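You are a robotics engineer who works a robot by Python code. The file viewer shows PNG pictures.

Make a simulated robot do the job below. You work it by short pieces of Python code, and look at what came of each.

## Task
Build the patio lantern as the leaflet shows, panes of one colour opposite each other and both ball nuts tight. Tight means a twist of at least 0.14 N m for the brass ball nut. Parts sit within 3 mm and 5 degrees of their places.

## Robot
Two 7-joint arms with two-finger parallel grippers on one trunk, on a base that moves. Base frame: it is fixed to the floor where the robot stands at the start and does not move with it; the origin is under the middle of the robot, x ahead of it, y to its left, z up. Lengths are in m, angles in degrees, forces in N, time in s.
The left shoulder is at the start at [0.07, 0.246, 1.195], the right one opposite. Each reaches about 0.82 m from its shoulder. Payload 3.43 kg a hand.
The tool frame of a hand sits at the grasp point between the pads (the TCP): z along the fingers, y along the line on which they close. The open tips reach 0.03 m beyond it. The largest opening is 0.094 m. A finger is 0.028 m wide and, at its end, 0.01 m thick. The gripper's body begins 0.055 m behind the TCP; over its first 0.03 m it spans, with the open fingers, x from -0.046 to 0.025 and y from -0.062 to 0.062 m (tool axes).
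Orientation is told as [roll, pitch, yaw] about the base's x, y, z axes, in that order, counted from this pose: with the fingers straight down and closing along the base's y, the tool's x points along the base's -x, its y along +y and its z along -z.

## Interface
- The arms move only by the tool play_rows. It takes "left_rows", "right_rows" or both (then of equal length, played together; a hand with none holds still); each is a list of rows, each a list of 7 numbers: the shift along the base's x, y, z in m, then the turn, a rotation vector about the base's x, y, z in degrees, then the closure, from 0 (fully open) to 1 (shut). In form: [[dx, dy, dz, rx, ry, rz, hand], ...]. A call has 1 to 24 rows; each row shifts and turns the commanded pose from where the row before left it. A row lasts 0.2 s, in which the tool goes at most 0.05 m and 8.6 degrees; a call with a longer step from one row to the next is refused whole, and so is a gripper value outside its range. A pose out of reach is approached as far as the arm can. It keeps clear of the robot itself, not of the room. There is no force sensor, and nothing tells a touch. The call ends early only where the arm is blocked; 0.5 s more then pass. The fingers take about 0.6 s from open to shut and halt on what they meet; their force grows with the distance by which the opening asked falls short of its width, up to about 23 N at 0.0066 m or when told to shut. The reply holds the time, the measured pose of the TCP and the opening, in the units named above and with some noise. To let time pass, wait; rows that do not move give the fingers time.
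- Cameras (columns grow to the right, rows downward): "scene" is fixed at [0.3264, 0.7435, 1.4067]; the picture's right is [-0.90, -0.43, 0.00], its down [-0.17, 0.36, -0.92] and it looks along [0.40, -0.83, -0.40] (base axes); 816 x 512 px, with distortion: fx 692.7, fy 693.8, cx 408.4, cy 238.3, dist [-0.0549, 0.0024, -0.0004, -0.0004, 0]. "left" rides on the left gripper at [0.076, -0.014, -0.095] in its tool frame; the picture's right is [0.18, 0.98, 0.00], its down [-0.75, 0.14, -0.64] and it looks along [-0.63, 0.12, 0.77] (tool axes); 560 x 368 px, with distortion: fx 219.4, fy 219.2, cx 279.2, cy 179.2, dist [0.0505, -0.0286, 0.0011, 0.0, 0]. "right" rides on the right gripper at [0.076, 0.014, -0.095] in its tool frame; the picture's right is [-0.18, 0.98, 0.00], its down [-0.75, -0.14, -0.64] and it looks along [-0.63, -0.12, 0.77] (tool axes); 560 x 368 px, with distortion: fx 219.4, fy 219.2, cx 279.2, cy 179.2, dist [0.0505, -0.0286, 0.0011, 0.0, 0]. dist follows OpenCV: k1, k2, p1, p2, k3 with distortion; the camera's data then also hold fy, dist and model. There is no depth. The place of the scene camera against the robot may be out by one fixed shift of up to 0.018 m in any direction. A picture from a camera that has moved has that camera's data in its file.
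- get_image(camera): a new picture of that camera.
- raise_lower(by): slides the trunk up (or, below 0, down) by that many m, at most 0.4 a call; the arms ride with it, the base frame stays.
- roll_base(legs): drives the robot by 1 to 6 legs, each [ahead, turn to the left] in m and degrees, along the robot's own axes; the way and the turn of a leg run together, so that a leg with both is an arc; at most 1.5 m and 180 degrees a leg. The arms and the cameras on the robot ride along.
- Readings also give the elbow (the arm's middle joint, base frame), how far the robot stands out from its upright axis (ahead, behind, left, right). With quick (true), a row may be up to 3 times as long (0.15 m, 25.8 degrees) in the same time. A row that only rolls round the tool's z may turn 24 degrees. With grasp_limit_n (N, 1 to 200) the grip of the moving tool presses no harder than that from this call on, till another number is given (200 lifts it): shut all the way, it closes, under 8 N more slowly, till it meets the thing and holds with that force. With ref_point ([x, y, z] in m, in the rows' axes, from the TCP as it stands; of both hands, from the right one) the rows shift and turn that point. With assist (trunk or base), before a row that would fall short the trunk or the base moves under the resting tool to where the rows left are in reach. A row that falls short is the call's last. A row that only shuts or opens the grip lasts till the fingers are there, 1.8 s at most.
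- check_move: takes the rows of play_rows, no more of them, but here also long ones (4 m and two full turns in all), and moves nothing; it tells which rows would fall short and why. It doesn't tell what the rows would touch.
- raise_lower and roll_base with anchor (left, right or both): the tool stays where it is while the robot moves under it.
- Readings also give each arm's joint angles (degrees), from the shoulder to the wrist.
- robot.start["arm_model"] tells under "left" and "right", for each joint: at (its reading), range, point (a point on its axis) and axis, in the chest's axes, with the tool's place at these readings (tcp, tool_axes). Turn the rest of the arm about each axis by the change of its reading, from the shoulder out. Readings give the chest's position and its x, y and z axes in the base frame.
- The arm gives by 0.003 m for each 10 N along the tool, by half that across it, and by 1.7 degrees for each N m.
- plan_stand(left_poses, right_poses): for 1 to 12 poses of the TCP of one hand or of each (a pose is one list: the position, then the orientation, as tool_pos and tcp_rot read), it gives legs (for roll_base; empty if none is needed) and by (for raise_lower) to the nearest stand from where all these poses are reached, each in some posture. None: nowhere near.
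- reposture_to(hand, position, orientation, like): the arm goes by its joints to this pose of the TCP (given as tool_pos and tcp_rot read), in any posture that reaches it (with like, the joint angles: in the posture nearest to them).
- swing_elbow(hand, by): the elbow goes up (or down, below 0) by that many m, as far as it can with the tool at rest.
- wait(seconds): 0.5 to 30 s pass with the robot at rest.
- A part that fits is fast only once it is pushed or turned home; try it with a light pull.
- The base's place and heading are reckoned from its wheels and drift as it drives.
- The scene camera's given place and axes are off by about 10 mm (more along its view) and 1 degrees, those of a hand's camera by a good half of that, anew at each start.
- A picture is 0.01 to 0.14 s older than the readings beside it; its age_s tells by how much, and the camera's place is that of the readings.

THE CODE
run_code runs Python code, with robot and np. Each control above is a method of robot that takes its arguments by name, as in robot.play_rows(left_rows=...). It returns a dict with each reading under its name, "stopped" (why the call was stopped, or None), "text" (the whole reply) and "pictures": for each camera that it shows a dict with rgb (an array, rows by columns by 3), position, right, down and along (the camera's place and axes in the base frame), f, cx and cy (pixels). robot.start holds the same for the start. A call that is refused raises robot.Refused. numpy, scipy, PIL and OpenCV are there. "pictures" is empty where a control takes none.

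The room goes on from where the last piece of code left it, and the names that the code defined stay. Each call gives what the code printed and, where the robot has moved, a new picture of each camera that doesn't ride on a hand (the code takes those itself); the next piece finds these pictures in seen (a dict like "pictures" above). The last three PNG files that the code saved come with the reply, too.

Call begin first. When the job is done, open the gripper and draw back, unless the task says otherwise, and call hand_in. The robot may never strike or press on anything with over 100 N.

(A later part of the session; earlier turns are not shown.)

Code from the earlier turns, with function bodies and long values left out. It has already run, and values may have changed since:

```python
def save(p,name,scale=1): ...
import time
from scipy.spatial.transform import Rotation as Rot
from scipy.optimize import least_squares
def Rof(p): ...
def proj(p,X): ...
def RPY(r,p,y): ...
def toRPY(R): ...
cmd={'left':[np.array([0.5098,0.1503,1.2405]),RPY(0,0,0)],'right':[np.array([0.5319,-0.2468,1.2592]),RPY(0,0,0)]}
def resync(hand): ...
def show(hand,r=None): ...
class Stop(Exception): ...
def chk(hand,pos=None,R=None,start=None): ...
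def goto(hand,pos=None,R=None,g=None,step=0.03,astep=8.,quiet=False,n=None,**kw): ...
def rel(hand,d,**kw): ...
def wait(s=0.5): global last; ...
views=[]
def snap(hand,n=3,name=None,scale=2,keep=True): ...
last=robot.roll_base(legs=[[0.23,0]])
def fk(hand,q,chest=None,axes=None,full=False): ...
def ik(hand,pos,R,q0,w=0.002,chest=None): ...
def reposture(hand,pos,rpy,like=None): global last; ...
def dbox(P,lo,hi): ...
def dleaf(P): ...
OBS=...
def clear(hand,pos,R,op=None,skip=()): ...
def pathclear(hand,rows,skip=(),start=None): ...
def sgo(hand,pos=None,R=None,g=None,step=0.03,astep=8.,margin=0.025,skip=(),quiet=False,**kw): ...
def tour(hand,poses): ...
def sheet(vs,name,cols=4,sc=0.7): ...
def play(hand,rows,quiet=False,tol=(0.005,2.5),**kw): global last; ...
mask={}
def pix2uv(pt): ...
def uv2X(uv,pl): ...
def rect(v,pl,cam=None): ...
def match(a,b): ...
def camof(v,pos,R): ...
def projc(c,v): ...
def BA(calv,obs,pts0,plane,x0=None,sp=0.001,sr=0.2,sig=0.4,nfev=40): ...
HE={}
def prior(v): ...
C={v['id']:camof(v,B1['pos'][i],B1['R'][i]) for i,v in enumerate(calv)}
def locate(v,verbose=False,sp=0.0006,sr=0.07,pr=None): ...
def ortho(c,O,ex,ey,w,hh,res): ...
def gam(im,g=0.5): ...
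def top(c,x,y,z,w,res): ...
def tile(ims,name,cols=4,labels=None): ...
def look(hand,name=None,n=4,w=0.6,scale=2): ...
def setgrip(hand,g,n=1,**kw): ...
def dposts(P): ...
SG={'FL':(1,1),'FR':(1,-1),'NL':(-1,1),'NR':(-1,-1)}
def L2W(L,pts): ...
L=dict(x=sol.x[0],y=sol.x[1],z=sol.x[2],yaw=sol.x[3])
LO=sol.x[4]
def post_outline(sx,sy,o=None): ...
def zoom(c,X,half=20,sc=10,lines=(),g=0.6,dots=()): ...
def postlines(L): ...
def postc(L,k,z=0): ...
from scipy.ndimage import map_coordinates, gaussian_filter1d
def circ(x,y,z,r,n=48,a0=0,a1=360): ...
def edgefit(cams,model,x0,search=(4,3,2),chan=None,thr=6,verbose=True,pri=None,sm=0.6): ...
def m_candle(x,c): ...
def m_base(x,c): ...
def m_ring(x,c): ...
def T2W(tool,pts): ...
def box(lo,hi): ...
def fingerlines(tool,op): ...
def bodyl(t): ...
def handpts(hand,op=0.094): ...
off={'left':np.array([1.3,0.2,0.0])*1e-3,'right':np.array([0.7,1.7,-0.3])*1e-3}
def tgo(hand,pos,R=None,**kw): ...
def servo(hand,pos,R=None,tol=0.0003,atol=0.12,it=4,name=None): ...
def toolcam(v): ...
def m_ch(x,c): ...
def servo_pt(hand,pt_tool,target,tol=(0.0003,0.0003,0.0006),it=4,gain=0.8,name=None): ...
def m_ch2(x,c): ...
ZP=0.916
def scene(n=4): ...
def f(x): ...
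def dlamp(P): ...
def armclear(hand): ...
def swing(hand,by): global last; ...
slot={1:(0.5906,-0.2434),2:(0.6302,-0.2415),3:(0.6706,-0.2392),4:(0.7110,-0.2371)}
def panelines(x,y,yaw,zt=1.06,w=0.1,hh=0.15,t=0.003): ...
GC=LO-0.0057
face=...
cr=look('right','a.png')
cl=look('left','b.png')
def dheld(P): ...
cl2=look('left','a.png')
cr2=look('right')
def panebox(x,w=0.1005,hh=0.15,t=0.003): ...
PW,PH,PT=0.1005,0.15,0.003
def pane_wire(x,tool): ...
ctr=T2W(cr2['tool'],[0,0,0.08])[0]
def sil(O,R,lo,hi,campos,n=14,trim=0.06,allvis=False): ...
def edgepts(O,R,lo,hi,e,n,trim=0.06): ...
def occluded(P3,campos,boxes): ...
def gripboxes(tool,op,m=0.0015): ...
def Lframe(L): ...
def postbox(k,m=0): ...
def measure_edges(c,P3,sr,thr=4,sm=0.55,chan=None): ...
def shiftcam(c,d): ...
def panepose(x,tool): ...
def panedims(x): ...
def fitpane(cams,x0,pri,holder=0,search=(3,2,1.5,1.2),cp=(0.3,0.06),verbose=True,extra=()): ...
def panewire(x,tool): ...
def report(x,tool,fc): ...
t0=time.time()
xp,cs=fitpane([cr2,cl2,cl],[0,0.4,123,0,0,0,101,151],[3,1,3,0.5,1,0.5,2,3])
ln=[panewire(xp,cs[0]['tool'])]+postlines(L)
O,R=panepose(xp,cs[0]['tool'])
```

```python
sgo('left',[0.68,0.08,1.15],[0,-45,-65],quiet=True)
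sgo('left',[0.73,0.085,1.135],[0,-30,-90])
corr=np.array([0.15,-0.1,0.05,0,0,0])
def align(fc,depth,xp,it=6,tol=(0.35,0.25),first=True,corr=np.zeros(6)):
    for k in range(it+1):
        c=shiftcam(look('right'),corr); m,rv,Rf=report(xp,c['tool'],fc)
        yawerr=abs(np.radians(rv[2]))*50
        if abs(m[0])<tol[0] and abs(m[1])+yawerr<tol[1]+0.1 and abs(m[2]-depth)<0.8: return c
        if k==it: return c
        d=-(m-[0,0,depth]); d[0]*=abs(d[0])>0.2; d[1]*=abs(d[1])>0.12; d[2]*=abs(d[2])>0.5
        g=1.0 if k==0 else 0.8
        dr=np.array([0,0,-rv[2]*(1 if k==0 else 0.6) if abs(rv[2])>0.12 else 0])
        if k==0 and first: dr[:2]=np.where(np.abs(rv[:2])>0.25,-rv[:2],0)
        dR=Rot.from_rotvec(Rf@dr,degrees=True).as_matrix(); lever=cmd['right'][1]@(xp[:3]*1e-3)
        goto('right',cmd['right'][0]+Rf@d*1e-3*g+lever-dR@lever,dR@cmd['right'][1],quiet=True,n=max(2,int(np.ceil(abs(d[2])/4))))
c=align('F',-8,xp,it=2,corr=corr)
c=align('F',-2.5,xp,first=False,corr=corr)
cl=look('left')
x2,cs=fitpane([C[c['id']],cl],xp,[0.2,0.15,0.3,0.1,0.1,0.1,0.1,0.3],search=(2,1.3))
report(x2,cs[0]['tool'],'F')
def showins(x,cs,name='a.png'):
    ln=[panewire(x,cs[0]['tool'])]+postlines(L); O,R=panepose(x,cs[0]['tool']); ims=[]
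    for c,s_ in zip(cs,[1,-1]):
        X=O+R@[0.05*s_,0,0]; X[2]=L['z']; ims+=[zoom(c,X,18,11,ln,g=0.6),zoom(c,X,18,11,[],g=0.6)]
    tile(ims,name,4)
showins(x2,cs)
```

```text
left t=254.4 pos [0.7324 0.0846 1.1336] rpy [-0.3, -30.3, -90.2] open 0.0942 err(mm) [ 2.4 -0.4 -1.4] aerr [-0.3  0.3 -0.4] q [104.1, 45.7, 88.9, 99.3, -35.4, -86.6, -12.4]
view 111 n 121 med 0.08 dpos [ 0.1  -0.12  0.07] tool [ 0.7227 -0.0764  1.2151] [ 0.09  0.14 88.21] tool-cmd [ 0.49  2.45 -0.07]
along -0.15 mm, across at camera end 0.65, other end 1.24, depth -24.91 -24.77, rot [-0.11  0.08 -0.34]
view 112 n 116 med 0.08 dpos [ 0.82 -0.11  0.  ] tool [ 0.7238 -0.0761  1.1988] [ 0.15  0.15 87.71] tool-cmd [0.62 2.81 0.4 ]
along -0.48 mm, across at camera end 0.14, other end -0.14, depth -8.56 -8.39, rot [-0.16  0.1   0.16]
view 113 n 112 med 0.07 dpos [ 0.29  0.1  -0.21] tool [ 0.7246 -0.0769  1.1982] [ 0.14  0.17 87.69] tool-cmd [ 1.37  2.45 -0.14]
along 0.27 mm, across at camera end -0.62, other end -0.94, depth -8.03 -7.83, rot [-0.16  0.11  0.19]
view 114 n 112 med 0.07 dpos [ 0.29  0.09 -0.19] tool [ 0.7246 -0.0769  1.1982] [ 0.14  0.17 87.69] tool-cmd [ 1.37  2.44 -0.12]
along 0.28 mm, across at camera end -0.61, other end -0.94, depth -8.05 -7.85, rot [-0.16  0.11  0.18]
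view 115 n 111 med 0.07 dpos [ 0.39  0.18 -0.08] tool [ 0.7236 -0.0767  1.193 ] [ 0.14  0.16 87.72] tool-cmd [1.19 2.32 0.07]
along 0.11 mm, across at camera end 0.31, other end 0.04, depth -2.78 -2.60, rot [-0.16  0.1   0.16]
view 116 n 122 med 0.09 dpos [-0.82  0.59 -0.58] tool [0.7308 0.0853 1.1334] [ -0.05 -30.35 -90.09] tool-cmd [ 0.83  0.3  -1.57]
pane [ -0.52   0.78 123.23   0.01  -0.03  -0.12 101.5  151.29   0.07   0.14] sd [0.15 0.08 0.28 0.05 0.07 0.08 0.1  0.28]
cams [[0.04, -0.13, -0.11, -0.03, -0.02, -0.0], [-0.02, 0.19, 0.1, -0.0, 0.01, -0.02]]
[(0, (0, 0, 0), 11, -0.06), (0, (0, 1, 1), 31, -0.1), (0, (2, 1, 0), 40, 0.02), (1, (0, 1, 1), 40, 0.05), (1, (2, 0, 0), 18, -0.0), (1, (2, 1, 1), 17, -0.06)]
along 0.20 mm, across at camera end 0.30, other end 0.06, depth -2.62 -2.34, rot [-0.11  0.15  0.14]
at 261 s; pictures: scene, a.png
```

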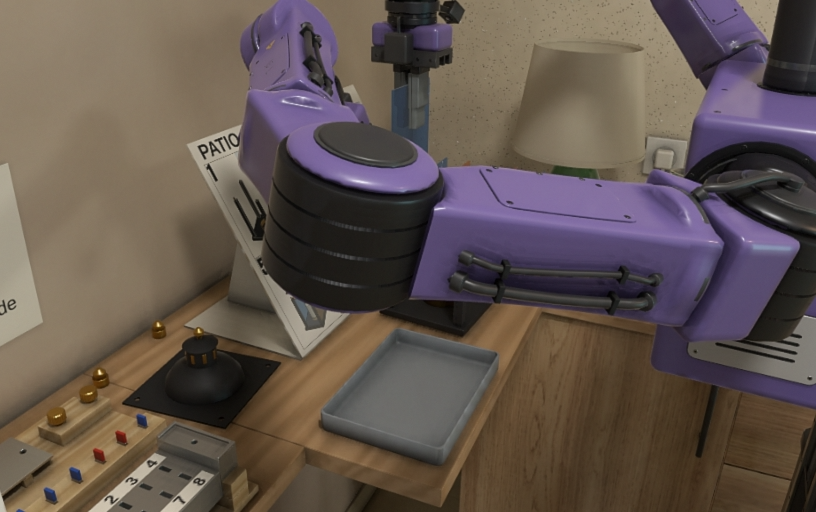

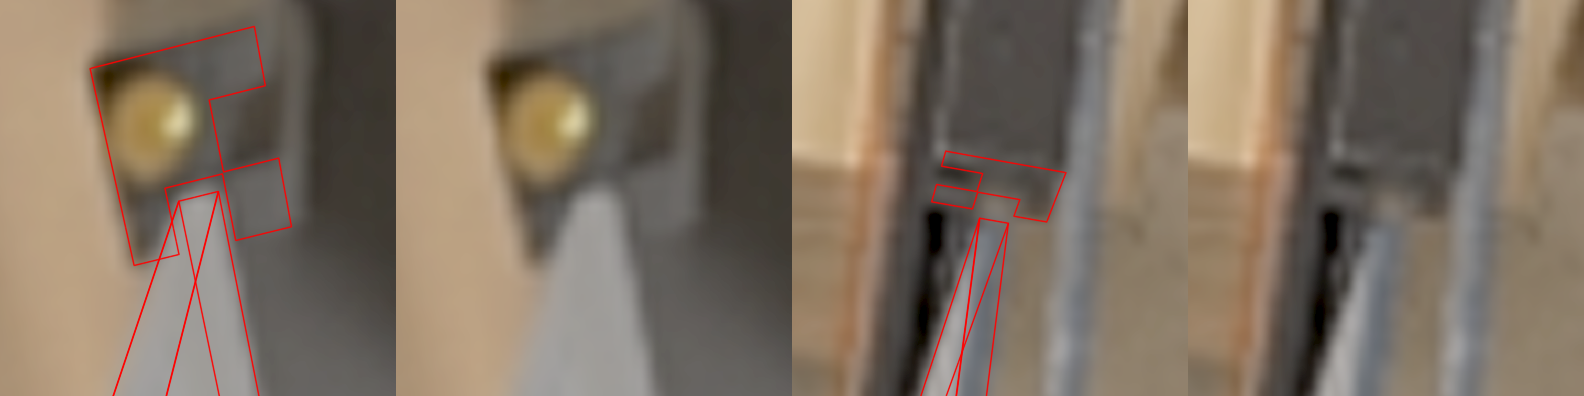

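```python
xp=x2
def down(fc,xp,steps,corr=np.zeros(6),fix=0.0,lagmax=1.1):
    z0=None
    for dz in steps:
        c0=shiftcam(C[views[-1]['id']] if views[-1]['hand']=='right' else look('right',w=0),corr)
        O,R=panepose(xp,c0['tool']); F,yaw=face[fc]; Rf=RPY(0,0,yaw); m=Rf.T@(O-F)
        lag0=(c0['tool'][0]-cmd['right'][0])[2]; z0=lag0 if z0 is None else z0
        d=np.array([-m[0]*fix,-m[1]*fix,dz*1e-3])
        goto('right',cmd['right'][0]+Rf@d,quiet=True,n=max(2,int(np.ceil(dz/3))))
        c=shiftcam(look('right',w=0.5,n=3),corr); report(xp,c['tool'],fc)
        lag=(c['tool'][0]-cmd['right'][0])[2]-z0
        if lag*1e3>lagmax: print('LAG',lag*1e3); return c,False
    return c,True
c,ok=down('F',xp,[1.5,2,2.5,3],corr,fix=0.4)
cl=look('left')
x2,cs=fitpane([C[c['id']],cl],xp,[0.5,0.3,0.5,0.2,0.3,0.2,0.1,0.3],search=(2,1.3))
report(x2,cs[0]['tool'],'F'); showins(x2,cs)
```

```text
view 117 n 111 med 0.08 dpos [ 0.37  0.21 -0.07] tool [ 0.7236 -0.0767  1.193 ] [ 0.14  0.16 87.72] tool-cmd [1.16 2.35 0.08]
view 118 n 111 med 0.08 dpos [ 0.08 -0.29  0.41] tool [ 0.7239 -0.0766  1.1914] [ 0.14  0.17 87.72] tool-cmd [ 1.37  2.39 -0.02]
along 0.00 mm, across at camera end 0.02, other end -0.21, depth -1.19 -0.95, rot [-0.13  0.14  0.13]
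view 119 n 111 med 0.07 dpos [0.95 0.16 0.6 ] tool [ 0.7235 -0.0766  1.189 ] [ 0.11  0.14 87.73] tool-cmd [ 1.06  2.36 -0.42]
along -0.02 mm, across at camera end 0.31, other end 0.09, depth 1.23 1.42, rot [-0.1   0.11  0.12]
view 120 n 111 med 0.07 dpos [ 0.15 -0.25 -0.33] tool [ 0.7231 -0.0759  1.1871] [ 0.1   0.18 87.75] tool-cmd [0.59 3.13 0.23]
along -0.68 mm, across at camera end 0.68, other end 0.51, depth 3.05 3.31, rot [-0.09  0.15  0.1 ]
view 121 n 110 med 0.07 dpos [ 0.35 -0.11  0.21] tool [ 0.7238 -0.0768  1.1844] [ 0.14  0.16 87.73] tool-cmd [1.02 2.49 0.52]
along 0.17 mm, across at camera end 0.10, other end -0.12, depth 5.77 6.00, rot [-0.13  0.13  0.13]
view 122 n 122 med 0.1 dpos [-0.81  0.59 -0.58] tool [0.7308 0.0853 1.1334] [ -0.05 -30.35 -90.09] tool-cmd [ 0.84  0.3  -1.57]
pane [ -0.52   0.73 123.23   0.04   0.01  -0.17 101.5  151.29   0.08   0.17] sd [0.31 0.11 0.45 0.07 0.14 0.12 0.1  0.29]
cams [[0.08, -0.15, -0.07, -0.03, -0.02, -0.01], [-0.02, 0.17, 0.07, 0.0, 0.01, -0.03]]
[(0, (0, 0, 0), 10, -0.04), (0, (0, 1, 1), 30, -0.1), (0, (2, 1, 0), 37, 0.02), (1, (0, 1, 1), 32, 0.01), (1, (2, 0, 0), 17, 0.02), (1, (2, 1, 1), 19, -0.12)]
along 0.34 mm, across at camera end -0.02, other end -0.18, depth 5.86 6.21, rot [-0.08  0.2   0.09]
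at 266 s; pictures: scene, a.png
```

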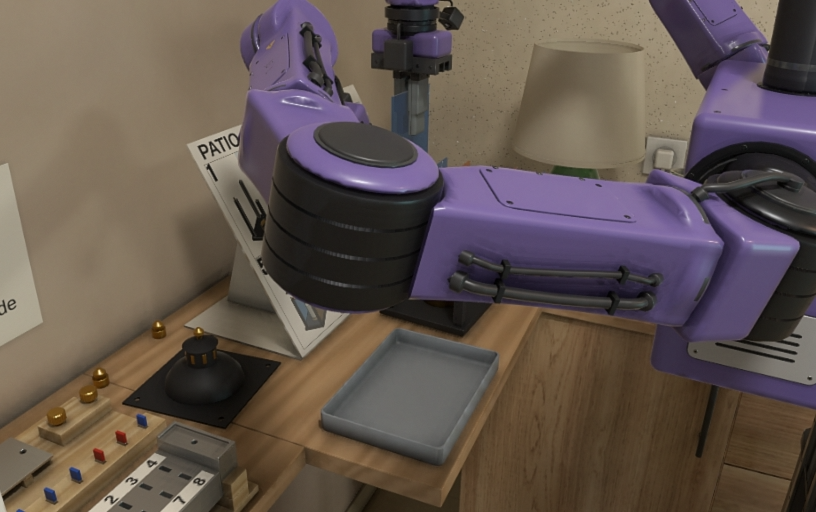

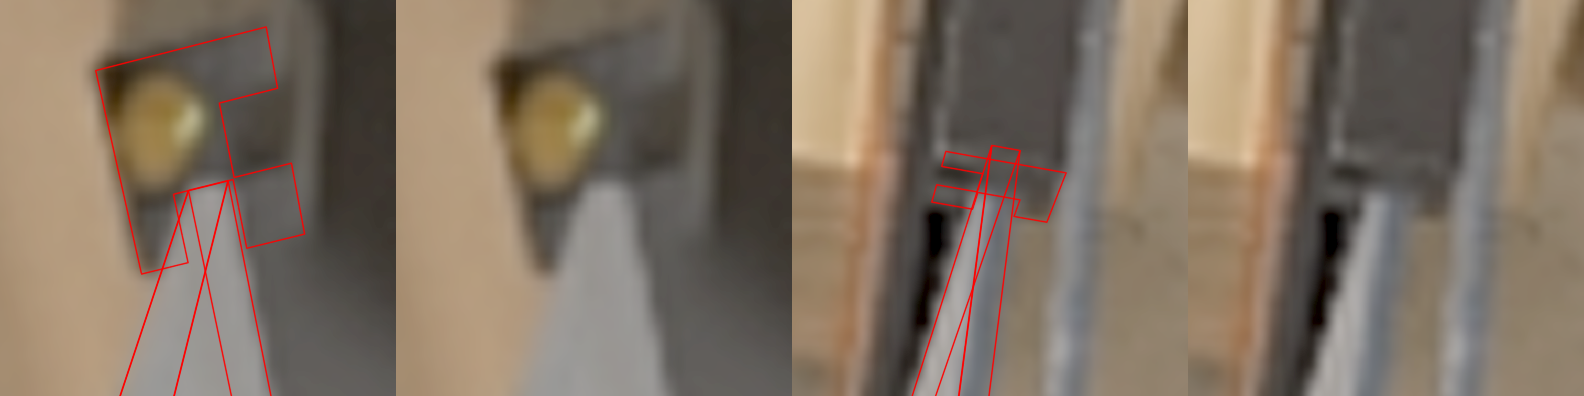

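```python
c,ok=down('F',xp,[6,10,15,15,15,15,15,15,15,12,8],corr,fix=0.5,lagmax=1.5)
print(ok); armclear('right')
cl=look('left','b.png')
x2,cs=fitpane([C[c['id']],cl],xp,[0.5,0.3,0.5,0.2,0.3,0.2,0.1,0.3],search=(2,1.3))
report(x2,cs[0]['tool'],'F'); save(c,'a.png',2)
```

```text
view 123 n 110 med 0.07 dpos [ 0.37 -0.12  0.22] tool [ 0.7238 -0.0768  1.1845] [ 0.14  0.16 87.72] tool-cmd [1.04 2.48 0.57]
view 124 n 105 med 0.07 dpos [ 0.11 -0.15  0.03] tool [ 0.7238 -0.0769  1.1784] [ 0.15  0.15 87.71] tool-cmd [1.03 2.24 0.45]
along 0.32 mm, across at camera end 0.13, other end -0.11, depth 11.85 12.07, rot [-0.14  0.12  0.14]
view 125 n 99 med 0.09 dpos [ 0.63 -0.12 -0.13] tool [ 0.7235 -0.0771  1.1676] [ 0.13  0.15 87.74] tool-cmd [ 0.76  1.94 -0.28]
along 0.45 mm, across at camera end 0.32, other end 0.13, depth 22.59 22.79, rot [-0.12  0.12  0.11]
view 126 n 93 med 0.08 dpos [0.33 0.54 0.03] tool [ 0.7237 -0.0765  1.1527] [ 0.13  0.15 87.72] tool-cmd [ 0.83  2.3  -0.19]
along -0.11 mm, across at camera end 0.17, other end -0.07, depth 37.49 37.71, rot [-0.12  0.12  0.13]
view 127 n 85 med 0.08 dpos [ 0.13 -0.53 -0.02] tool [ 0.7242 -0.0765  1.1375] [ 0.18  0.17 87.73] tool-cmd [ 1.33  2.33 -0.44]
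along -0.07 mm, across at camera end -0.25, other end -0.47, depth 52.72 52.97, rot [-0.18  0.14  0.12]
view 128 n 81 med 0.08 dpos [-0.31 -0.06 -0.29] tool [ 0.7237 -0.0766  1.1229] [ 0.16  0.16 87.73] tool-cmd [ 0.99  2.32 -0.02]
along -0.04 mm, across at camera end 0.21, other end -0.00, depth 67.31 67.54, rot [-0.15  0.13  0.12]
view 129 n 76 med 0.08 dpos [0.44 0.27 0.3 ] tool [ 0.7234 -0.0769  1.1082] [ 0.16  0.17 87.73] tool-cmd [0.65 1.98 0.29]
along 0.36 mm, across at camera end 0.50, other end 0.28, depth 81.99 82.23, rot [-0.15  0.14  0.12]
view 130 n 61 med 0.11 dpos [-0.09  0.4  -0.14] tool [ 0.7233 -0.0761  1.0929] [ 0.13  0.2  87.74] tool-cmd [ 0.28  2.66 -0.05]
along -0.43 mm, across at camera end 0.61, other end 0.41, depth 97.31 97.61, rot [-0.12  0.17  0.11]
view 131 n 55 med 0.11 dpos [-0.34  0.37 -0.18] tool [ 0.7238 -0.077   1.0777] [ 0.19  0.17 87.76] tool-cmd [ 0.62  1.97 -0.17]
along 0.39 mm, across at camera end 0.11, other end -0.06, depth 112.46 112.70, rot [-0.18  0.13  0.09]
view 132 n 48 med 0.11 dpos [ 0.68  0.31 -0.3 ] tool [ 0.7237 -0.0766  1.0625] [ 0.13  0.18 87.71] tool-cmd [ 0.43  2.16 -0.39]
along 0.03 mm, across at camera end 0.21, other end -0.05, depth 127.67 127.93, rot [-0.12  0.14  0.15]
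view 133 n 44 med 0.11 dpos [-0.25  0.27 -0.23] tool [ 0.7236 -0.0769  1.0503] [ 0.11  0.17 87.71] tool-cmd [ 0.3   1.84 -0.6 ]
along 0.33 mm, across at camera end 0.25, other end 0.00, depth 139.89 140.14, rot [-0.1   0.14  0.14]
view 134 n 44 med 0.13 dpos [-0.1  0.3  0. ] tool [ 0.7239 -0.0762  1.0423] [ 0.08  0.17 87.76] tool-cmd [ 0.5   2.36 -0.62]
along -0.36 mm, across at camera end -0.11, other end -0.27, depth 147.91 148.15, rot [-0.07  0.14  0.09]
True
right elbow [ 0.5234 -0.3068  1.3704] arm clearance lantern 0.097
view 135 n 123 med 0.11 dpos [-0.68  0.65 -0.36] tool [0.7308 0.0853 1.1335] [ -0.06 -30.34 -90.09] tool-cmd [ 0.78  0.28 -1.5 ]
pane [ -0.52   0.73 123.2   -0.02  -0.04  -0.08 101.5  151.3   -0.09   0.16] sd [0.5  0.19 0.49 0.11 0.3  0.17 0.1  0.3 ]
cams [[0.11, 0.01, -0.14, 0.0, -0.01, 0.0], [-0.16, 0.06, 0.03, 0.0, 0.02, -0.03]]
[(0, (0, 0, 0), 12, -0.04), (0, (0, 1, 1), 21, -0.01), (1, (0, 0, 0), 3, 0.27)]
along -0.47 mm, across at camera end -0.14, other end -0.35, depth 148.07 148.29, rot [-0.08  0.13  0.12]
at 287 s; pictures: scene, b.png, a.png
```

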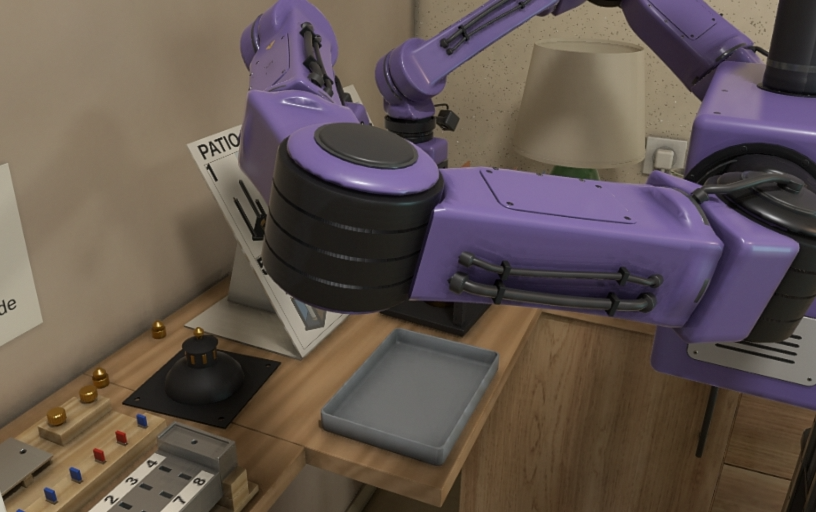

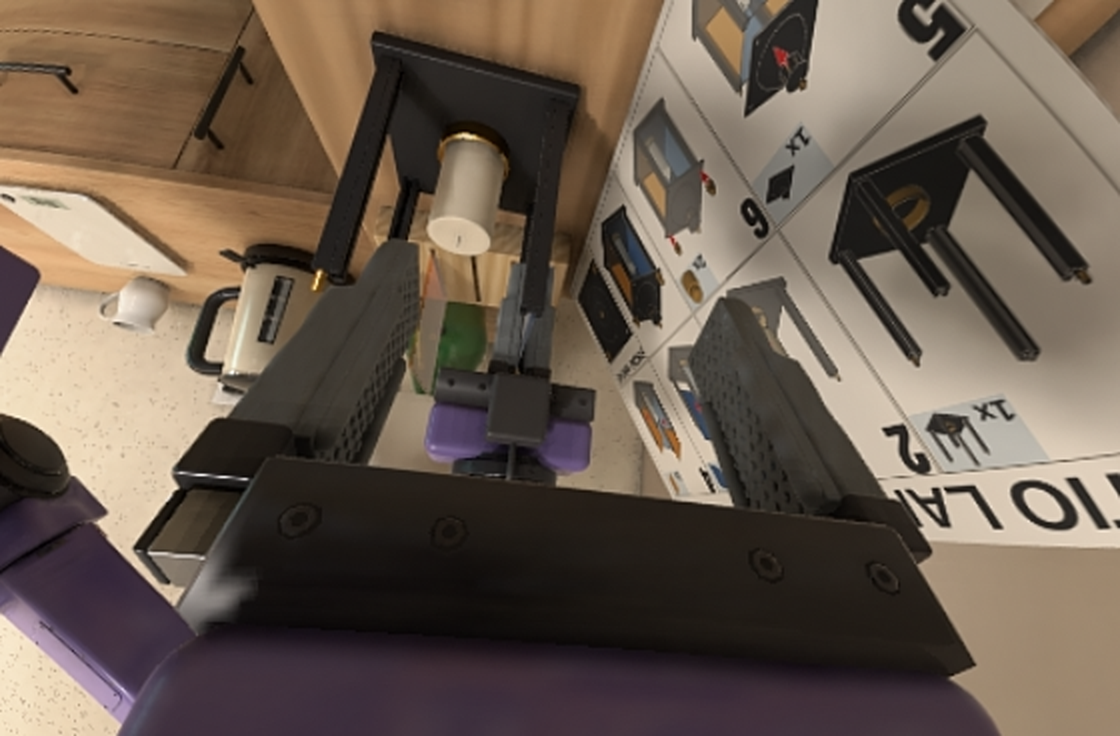

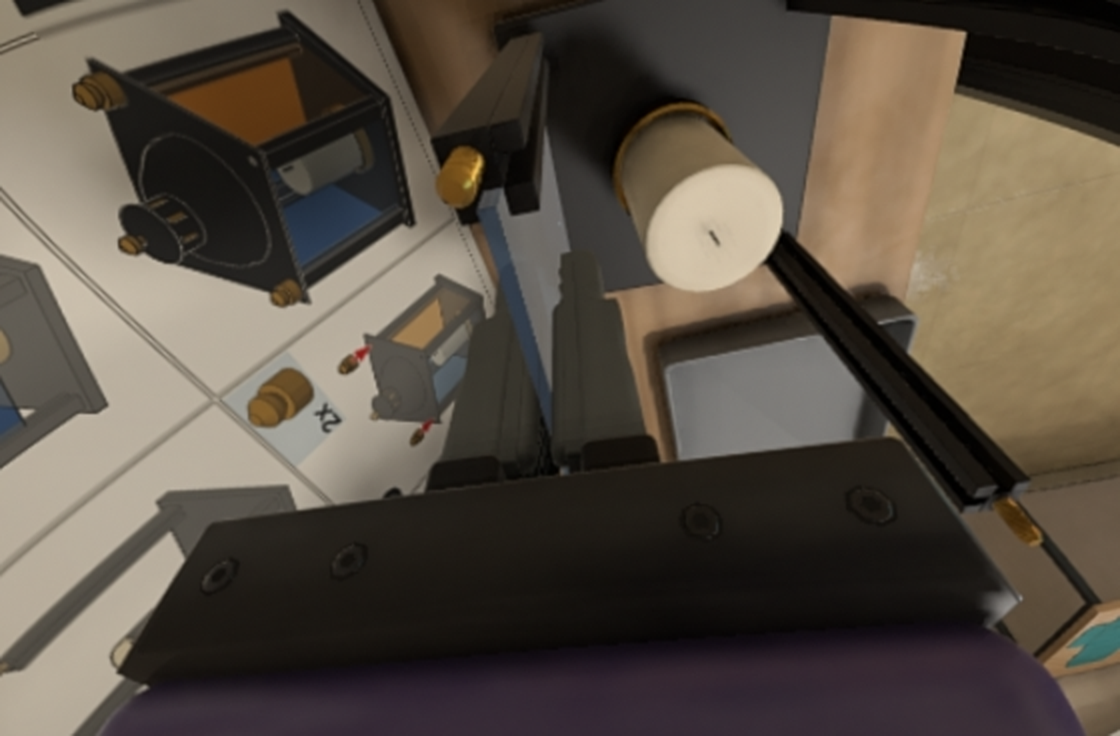

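```python
c,ok=down('F',xp,[1.5,1,1,1,1],corr,fix=0.0,lagmax=0.95)
print(ok)
setgrip('right',0.8)
c=look('right')
rel('right',[0,0,0.09],step=0.015)
c2=look('right','a.png')
def seated(fc,dz=0):
    F,yaw=face[fc]; return T2W((F+[0,0,dz],RPY(0,0,yaw)),box([-0.05075,-0.0015,0],[0.05075,0.0015,0.151]))
tile([zoom(k,postc(L,'FR'),40,6,[seated('F')]+postlines(L)) for k in [c,c2]],'b.png',2)
```

```text
view 136 n 44 med 0.14 dpos [-0.08  0.37  0.  ] tool [ 0.7239 -0.0762  1.0423] [ 0.08  0.18 87.77] tool-cmd [ 0.52  2.36 -0.6 ]
view 137 n 44 med 0.12 dpos [-0.62 -0.26 -0.12] tool [ 0.7233 -0.0766  1.0408] [ 0.13  0.19 87.73] tool-cmd [-0.05  1.95 -0.61]
along 0.12 mm, across at camera end 0.56, other end 0.34, depth 149.38 149.66, rot [-0.12  0.16  0.12]
view 138 n 43 med 0.15 dpos [ 0.12 -0.09  0.04] tool [ 0.7235 -0.0766  1.0402] [ 0.09  0.16 87.72] tool-cmd [ 0.14  1.96 -0.25]
along 0.04 mm, across at camera end 0.30, other end 0.06, depth 150.04 150.27, rot [-0.09  0.13  0.13]
code15:18: RuntimeWarning: overflow encountered in cast
  q=proj(cam,X).astype(np.float32); q[~ok]=-10; q=q.reshape(UU.shape+(2,))
view 139 n 40 med 0.14 dpos [-0.03  0.28 -0.1 ] tool [ 0.7238 -0.0766  1.0385] [ 0.1   0.19 87.73] tool-cmd [ 0.45  2.03 -0.89]
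along 0.01 mm, across at camera end 0.01, other end -0.21, depth 151.66 151.93, rot [-0.09  0.16  0.13]
view 140 n 40 med 0.13 dpos [ 0.01  0.42 -0.47] tool [ 0.7239 -0.0765  1.038 ] [ 0.07  0.17 87.77] tool-cmd [ 0.51  2.07 -0.36]
along -0.06 mm, across at camera end -0.15, other end -0.30, depth 152.14 152.39, rot [-0.06  0.14  0.08]
view 141 n 40 med 0.12 dpos [ 0.08  0.08 -0.29] tool [ 0.724  -0.0765  1.0373] [ 0.13  0.08 87.76] tool-cmd [ 0.64  2.12 -0.16]
along -0.31 mm, across at camera end -0.16, other end -0.32, depth 153.02 153.11, rot [-0.12  0.05  0.09]
True
right t=292.6 pos [ 0.723  -0.0773  1.0369] rpy [0.1, 0.1, 87.7] open 0.0189 err(mm) [-0.4  1.3 -0.5] aerr [-0.1  0.1 -0.2] q [130.9, 17.0, 46.0, 97.0, -29.2, -73.8, -13.2]
view 142 n 35 med 0.11 dpos [-0.26  0.05 -0.38] tool [ 0.7236 -0.0767  1.0368] [ 0.11  0.06 87.77] tool-cmd [ 0.24  1.91 -0.6 ]
right t=294.9 pos [ 0.7223 -0.0765  1.1261] rpy [0.1, 0.1, 87.8] open 0.0189 err(mm) [-1.1  2.1 -1.3] aerr [-0.1  0.1 -0.1] q [139.3, 17.6, 48.5, 93.1, -17.0, -86.4, -12.8]
view 143 n 78 med 0.09 dpos [-0.31  0.04 -0.13] tool [ 0.7229 -0.077   1.1271] [ 0.11  0.05 87.78] tool-cmd [-0.41  1.6  -0.27]
at 296 s; pictures: scene, a.png, b.png
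```

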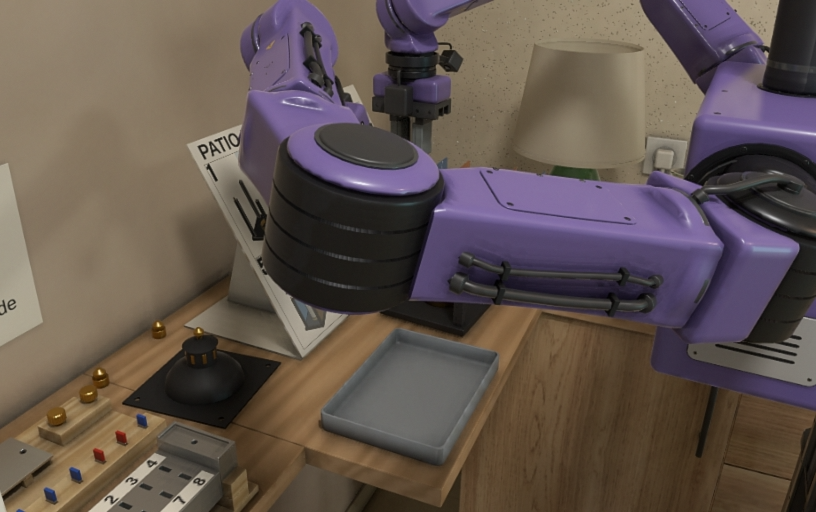

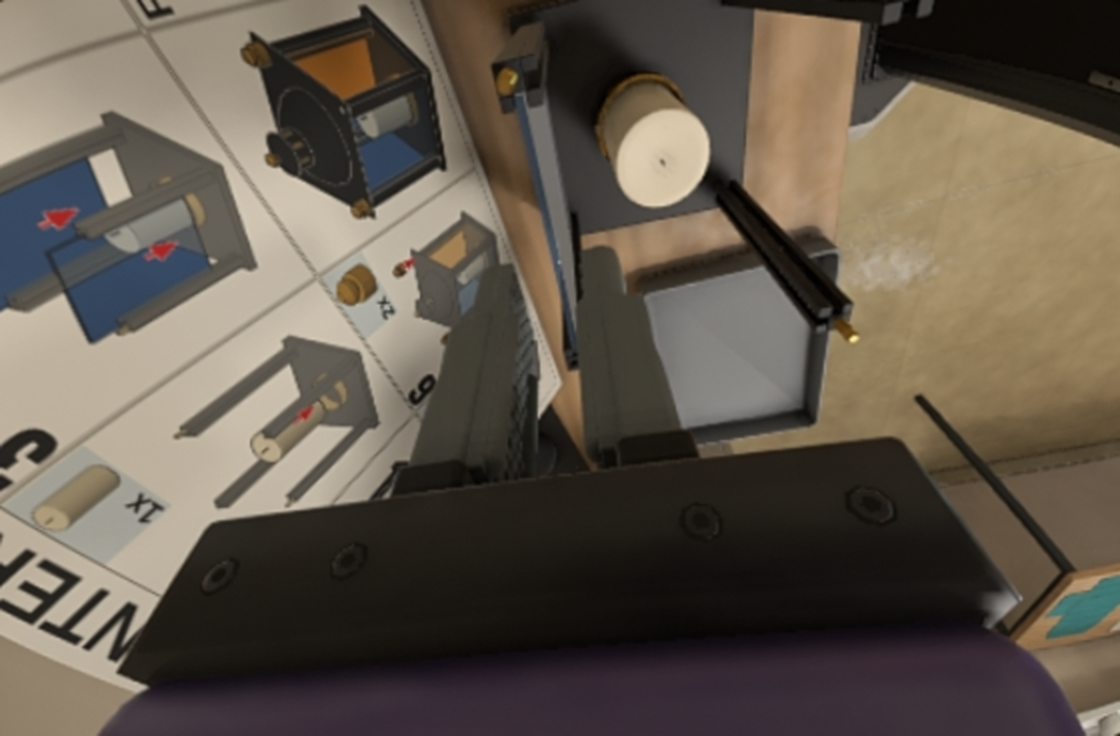

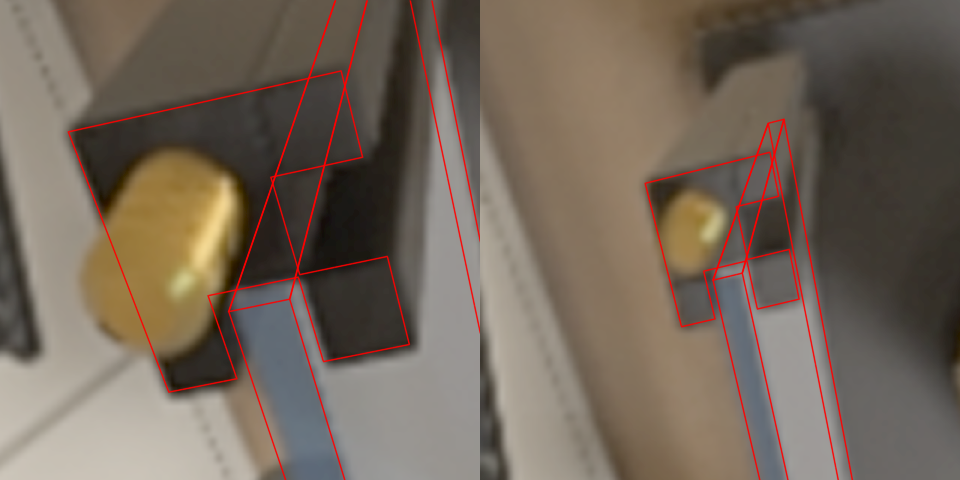

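```python
import warnings; warnings.filterwarnings('ignore')
def dposts(P):
    O,R=Lframe(L); Q=(P-O)@R
    return np.min([dbox(Q,postbox(k,0.001)[0],postbox(k,0.001)[1]+[0,0,0.012]) for k in SG]+[dbox(Q,[-0.066,-0.066,-0.17],[0.066,0.066,-0.15]),dbox(Q,[-0.025,-0.025,-0.17],[0.025,0.025,-0.065])],0)
OBS['lantern']=dposts
def overslot(k):
    OBS.pop('held',None)
    if cmd['right'][0][2]<1.13: rel('right',[0,0,1.13-cmd['right'][0][2]],quiet=True)
    off['right']=np.array([0.5,2.6,-0.1])*1e-3
    tgo('right',[slot[k][0]+0.0007,slot[k][1]-0.0006,1.135],[0,0,93.1],g=0.76,margin=0.015); armclear('right')
def pick(k):
    X=np.array([slot[k][0],slot[k][1]-0.0006,0.932])
    tgo('right',[X[0]+0.0007,X[1],1.10],margin=0.005); c=look('right'); off['right']=c['tool'][0]-cmd['right'][0]
    tgo('right',[X[0]+0.0007,X[1],1.0315],step=0.012,skip=('panes',),margin=0.012); armclear('right')
    c=servo_pt('right',[0,0.00075,0.0995],X,tol=(0.0005,0.0009,0.001),it=2)
    setgrip('right',1); setgrip('right',1,3)
    cg=look('right'); assert 0.005<last['right_opening']<0.009
    rel('right',[0,0,0.006],step=0.002); c2=look('right','a.png')
    tile([zoom(toolcam(views[j['id']]),[0.02,0,0.02],(50,115),3,[],g=0.6) for j in [c,cg,c2]],'b.png',3)
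overslot(1)
assert armclear('right')>0.06
pick(1)
```

```text
right t=298.6 pos [ 0.5912 -0.2447  1.1347] rpy [0.1, 0.2, 93.1] open 0.023 err(mm) [ 0.4  1.9 -0.4] aerr [-0.2  0.1 -0. ] q [157.0, 65.1, 44.4, 130.1, -25.9, -108.2, -4.5]
right elbow [ 0.3721 -0.4996  1.3159] arm clearance lamp 0.095
right elbow [ 0.3721 -0.4996  1.3159] arm clearance lamp 0.095
Traceback (most recent call last):
  File "code51", line 23, in <module>
    pick(1)
    ~~~~^^^
  File "code51", line 14, in pick
    tgo('right',[X[0]+0.0007,X[1],1.10],margin=0.005); c=look('right'); off['right']=c['tool'][0]-cmd['right'][0]
    ~~~^^^^^^^^^^^^^^^^^^^^^^^^^^^^^^^^^^^^^^^^^^^^^^
  File "code27", line 20, in tgo
    def tgo(hand,pos,R=None,**kw): return sgo(hand,np.array(pos)-off[hand],R,**kw)
                                          ~~~^^^^^^^^^^^^^^^^^^^^^^^^^^^^^^^^^^^^^
  File "code13", line 49, in sgo
    if c[0]<margin: raise Stop(f'clearance {c}')
                    ^^^^^^^^^^^^^^^^^^^^^^^^^^^^
Stop: clearance (0.0021, 'panes')
at 299 s; pictures: scene
```

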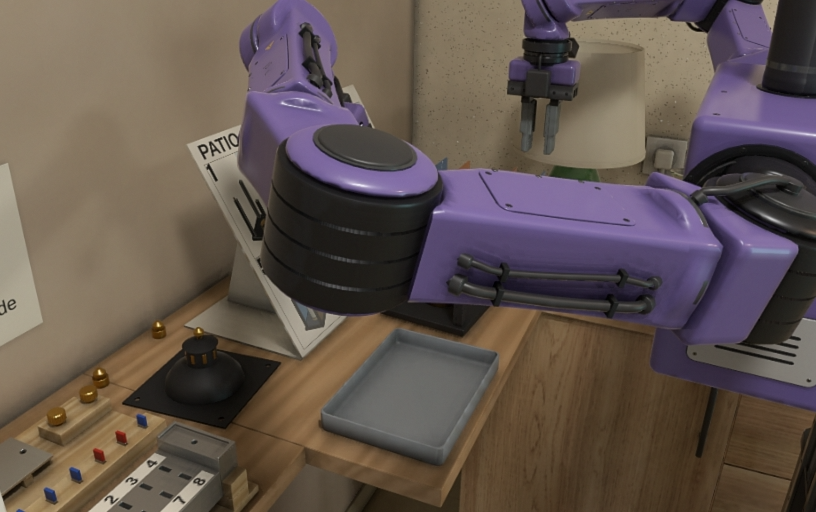

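```python
OBS['panes']=lambda P:dbox(P,[0.56,-0.305,0.9],[0.76,-0.185,1.061])
swing('right',0.025)
pick(1)
```

```text
right t=299.5 pos [ 0.5891 -0.2445  1.1347] rpy [0.0, 0.1, 93.1] open 0.023 err(mm) [-1.7  2.1 -0.4] aerr [-0.1 -0.  -0. ] q [164.3, 61.2, 36.1, 130.1, -25.7, -102.6, -9.5]
right elbow [ 0.3615 -0.4915  1.3383] arm clearance lamp 0.113
right t=300.4 pos [ 0.5891 -0.2453  1.1003] rpy [0.0, 0.1, 93.1] open 0.023 err(mm) [-1.7  1.3  0.2] aerr [-0.1 -0.  -0. ] q [154.8, 65.9, 40.7, 132.8, -33.5, -102.1, -6.4]
view 144 n 40 med 0.11 dpos [0.08 0.64 0.15] tool [ 0.5899 -0.2443  1.1005] [-0.05 -0.01 93.07] tool-cmd [-0.85  2.28  0.45]
right t=302.7 pos [ 0.5916 -0.2426  1.0306] rpy [0.1, 0.1, 93.1] open 0.023 err(mm) [-0.6  3.7 -0.5] aerr [-0.1  0.1 -0. ] q [145.8, 66.3, 36.7, 135.4, -49.0, -91.2, -8.5]
right elbow [ 0.3911 -0.5045  1.292 ] arm clearance lamp 0.062
view 145 n 10 med 0.23 dpos [ 0.22  0.18 -0.24] tool [ 0.5917 -0.2432  1.0304] [-0.04  0.01 93.05] tool-cmd [-0.49  3.06 -0.63]
   e [-0.38 -0.72  1.08]
view 146 n 9 med 0.19 dpos [0.42 0.38 0.51] tool [ 0.5909 -0.2439  1.0312] [-0.09 -0.04 93.09] tool-cmd [-0.91  2.94 -0.67]
   e [ 0.26 -0.11  0.25]
right t=305.2 pos [ 0.5901 -0.2451  1.0302] rpy [0.1, 0.1, 93.1] open 0.007 err(mm) [-1.7  1.8 -1.7] aerr [-0.1  0.1 -0. ] q [146.2, 66.6, 36.6, 135.5, -48.8, -91.5, -8.4]
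right t=305.9 pos [ 0.5901 -0.2451  1.0302] rpy [0.1, 0.1, 93.1] open 0.007 err(mm) [-1.7  1.8 -1.7] aerr [-0.1  0.1 -0. ] q [146.2, 66.6, 36.6, 135.5, -48.7, -91.5, -8.4]
view 147 n 10 med 0.26 dpos [0.38 0.47 0.41] tool [ 0.591  -0.2439  1.0312] [-0.02 -0.05 93.05] tool-cmd [-0.88  2.95 -0.72]
right t=307.5 pos [ 0.5896 -0.2453  1.0365] rpy [0.1, 0.1, 93.1] open 0.007 err(mm) [-2.2  1.6 -1.4] aerr [-0.1  0.1 -0. ] q [147.1, 66.6, 36.8, 135.4, -47.5, -92.4, -8.4]
view 148 n 13 med 0.33 dpos [0.59 0.31 0.16] tool [ 0.591  -0.2444  1.0372] [ 0.   -0.04 93.06] tool-cmd [-0.87  2.43 -0.71]
at 308 s; pictures: scene, a.png, b.png
```

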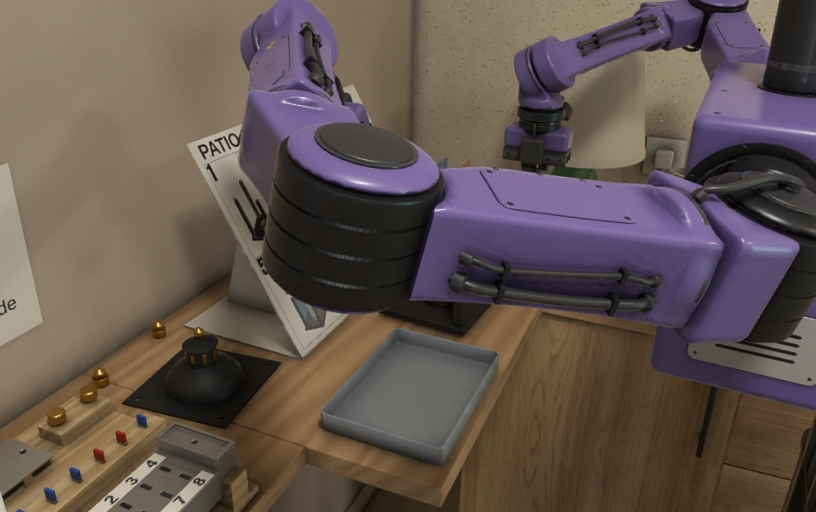

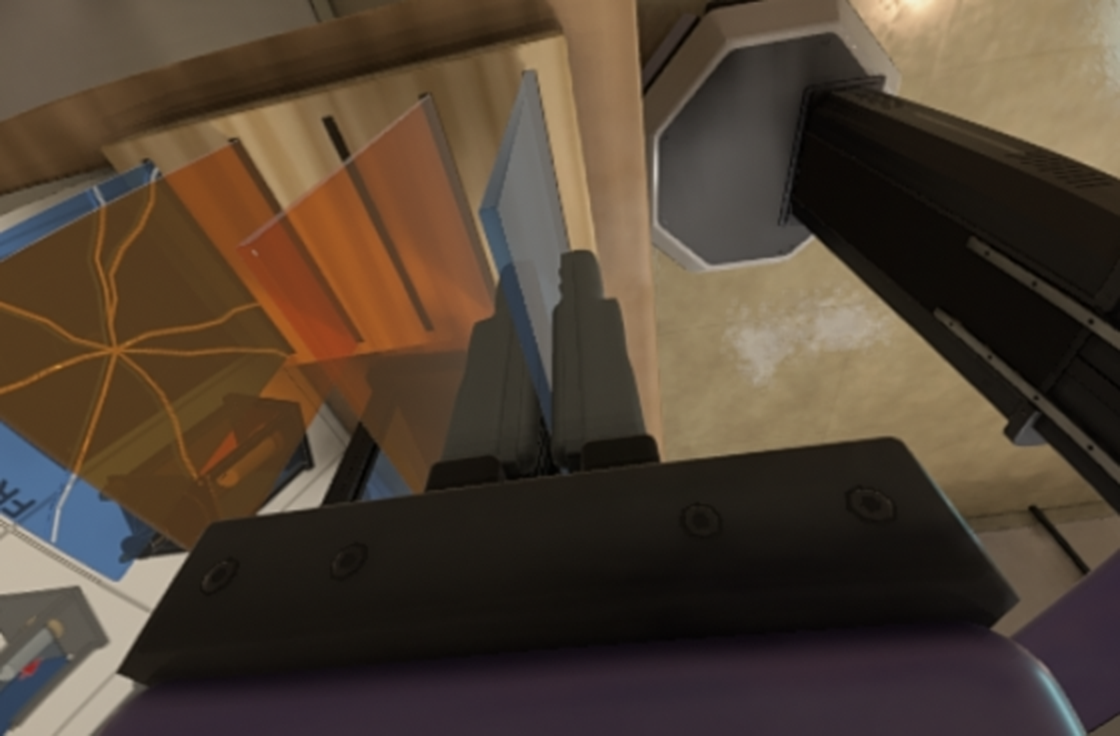

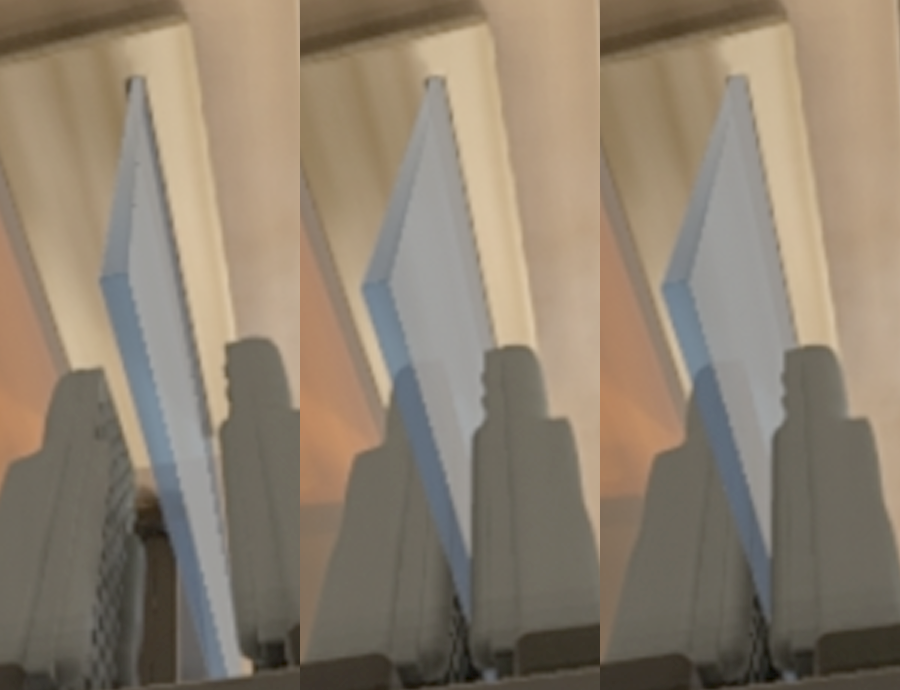

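```python
def liftmeasure():
    rel('right',[0,0,0.03],step=0.005,quiet=True)
    rel('right',[0,0,1.222-cmd['right'][0][2]],step=0.025); armclear('right')
    off['right']=np.array([0.6,2.4,-0.2])*1e-3
    tgo('right',[face['F'][0][0],face['F'][0][1],1.215],[0,0,face['F'][1]],step=0.02); armclear('right')
    OBS['held']=dheld
    cl=look('left')
    sgo('left',[0.68,0.08,1.15],[0,-45,-65],quiet=True)
    sgo('left',[0.645,0.005,1.16],[0,-50,-35])
    cl2=look('left'); cr2=look('right')
    sgo('left',[0.68,0.08,1.15],[0,-45,-65],quiet=True)
    x,cs=fitpane([cr2,cl2,cl],[-0.3,0.75,123.2,0,0,0,101.5,151.3],[2,0.5,1,0.3,1,0.3,1,1])
    ln=[panewire(x,cs[0]['tool'])]+postlines(L); O,R=panepose(x,cs[0]['tool'])
    tile([zoom(cs[0],O+R@[0.03,0,-0.02],(60,70),5,ln,g=0.7),zoom(cs[1],O+R@[0,0,-0.03],(60,70),5,ln,g=0.7)],'a.png',2)
    return x,cs
xp,cs=liftmeasure()
```

```text
right t=311.5 pos [ 0.5893 -0.2452  1.2208] rpy [0.1, 0.1, 93.1] open 0.007 err(mm) [-2.5  1.7 -1.2] aerr [-0.1  0.1 -0. ] q [155.2, 62.3, 58.2, 120.2, -8.4, -125.7, 4.3]
right elbow [ 0.3775 -0.4903  1.3308] arm clearance lamp 0.111
right t=314.3 pos [ 0.7215 -0.0772  1.2157] rpy [0.0, 0.0, 87.9] open 0.007 err(mm) [-0.8  1.7  0.5] aerr [-0.   0.  -0.1] q [134.7, 22.3, 65.4, 84.8, -13.9, -110.0, 1.0]
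right elbow [ 0.5043 -0.3309  1.3826] arm clearance lamp 0.169
view 149 n 124 med 0.1 dpos [-0.52  0.55 -0.26] tool [0.7307 0.0855 1.1337] [ -0.06 -30.35 -90.08] tool-cmd [ 0.74  0.48 -1.33]
left t=317.7 pos [0.6464 0.0046 1.159 ] rpy [0.1, -50.1, -35.1] open 0.0942 err(mm) [ 1.4 -0.4 -1. ] aerr [-0.  -0.1 -0. ] q [120.5, 42.7, 81.3, 136.2, -93.9, -69.7, 91.1]
view 150 n 145 med 0.11 dpos [-0.08 -0.34  0.41] tool [0.6466 0.0044 1.159 ] [  0.11 -50.22 -35.02] tool-cmd [ 1.65 -0.62 -0.96]
view 151 n 122 med 0.07 dpos [ 0.79 -0.43  0.04] tool [ 0.7224 -0.0766  1.2144] [-0.11  0.03 87.91] tool-cmd [ 0.09  2.25 -0.83]
pane [ -0.56   0.51 123.12   0.09  -0.07  -0.06 101.32 151.25  -0.02   0.13] sd [0.23 0.14 0.34 0.08 0.12 0.14 0.31 0.72]
cams [[-0.07, -0.12, -0.07, -0.02, -0.01, -0.02], [-0.23, -0.0, 0.13, -0.01, -0.01, -0.03], [-0.05, 0.23, 0.18, -0.01, 0.04, -0.0]]
[(0, (0, 0, 0), 11, 0.03), (0, (0, 1, 1), 27, -0.51), (0, (2, 1, 0), 37, -0.02), (1, (0, 1, 1), 35, -0.0), (1, (2, 0, 0), 27, 0.01), (1, (2, 1, 1), 30, 0.02), (2, (0, 1, 1), 35, 0.19), (2, (2, 0, 0), 15, -0.06), (2, (2, 1, 1), 12, -0.07)]
at 320 s; pictures: scene, a.png
```

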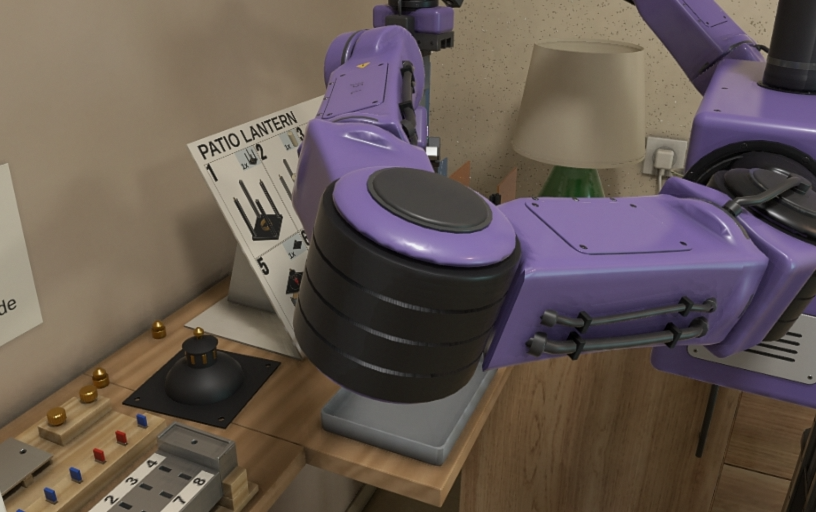

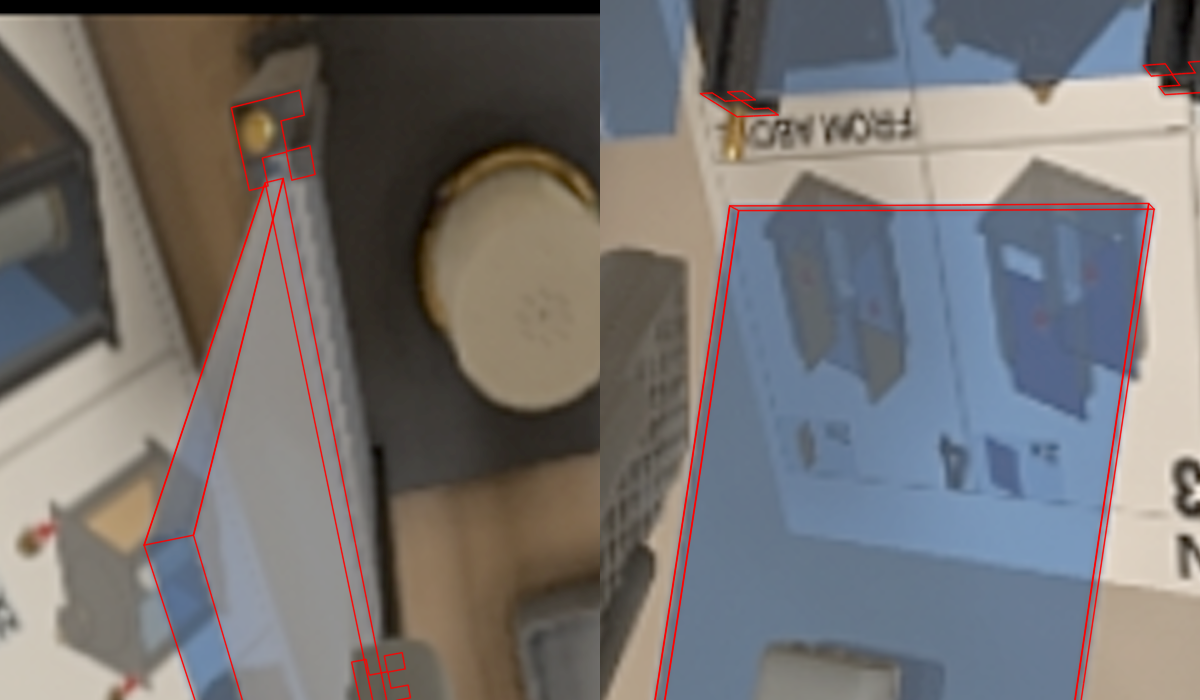

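```python
sgo('left',[0.635,0.10,1.14],[0,-30,-90]); armclear('left')
tgo('right',[face['N'][0][0]+0.0006,face['N'][0][1],1.212],[0,0,face['N'][1]],step=0.02); armclear('right')
cr=look('right'); cl=look('left')
xp,cs=fitpane([cr,cl],np.r_[xp[0],0.7,xp[2],0,xp[4],-0.08,101.4,151.3],[0.2,0.3,0.3,0.15,0.12,0.15,0.1,0.3],search=(2,1.3))
def getcorr(c,cfit): return np.r_[(cfit['position']-c['position'])*1e3,Rot.from_matrix(Rof(cfit)@Rof(c).T).as_rotvec(degrees=True)]
corr=getcorr(cr,cs[0])
c=align('N',-7,xp,it=1,corr=corr)
c=align('N',-2.5,xp,first=False,corr=corr)
cl=look('left')
x2,cs=fitpane([C[c['id']],cl],xp,[0.2,0.15,0.3,0.1,0.1,0.1,0.1,0.3],search=(2,1.3))
report(x2,cs[0]['tool'],'N'); showins(x2,cs)
```

```text
left t=321.7 pos [0.6358 0.1002 1.1389] rpy [0.3, -30.0, -90.6] open 0.0942 err(mm) [ 0.8  0.2 -1.1] aerr [-0.  -0.3 -0.4] q [110.4, 58.8, 87.1, 121.6, -35.9, -82.9, -4.5]
left elbow [0.4615 0.479  1.255 ] arm clearance cab 0.111
Traceback (most recent call last):
  File "code54", line 3, in <module>
    tgo('right',[face['N'][0][0]+0.0006,face['N'][0][1],1.212],[0,0,face['N'][1]],step=0.02); armclear('right')
    ~~~^^^^^^^^^^^^^^^^^^^^^^^^^^^^^^^^^^^^^^^^^^^^^^^^^^^^^^^^^^^^^^^^^^^^^^^^^^^^^^^^^^^^^
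  File "code27", line 20, in tgo
    def tgo(hand,pos,R=None,**kw): return sgo(hand,np.array(pos)-off[hand],R,**kw)
                                          ~~~^^^^^^^^^^^^^^^^^^^^^^^^^^^^^^^^^^^^^
  File "code13", line 49, in sgo
    if c[0]<margin: raise Stop(f'clearance {c}')
                    ^^^^^^^^^^^^^^^^^^^^^^^^^^^^
Stop: clearance (0.0, 'held')
at 322 s; pictures: scene
```

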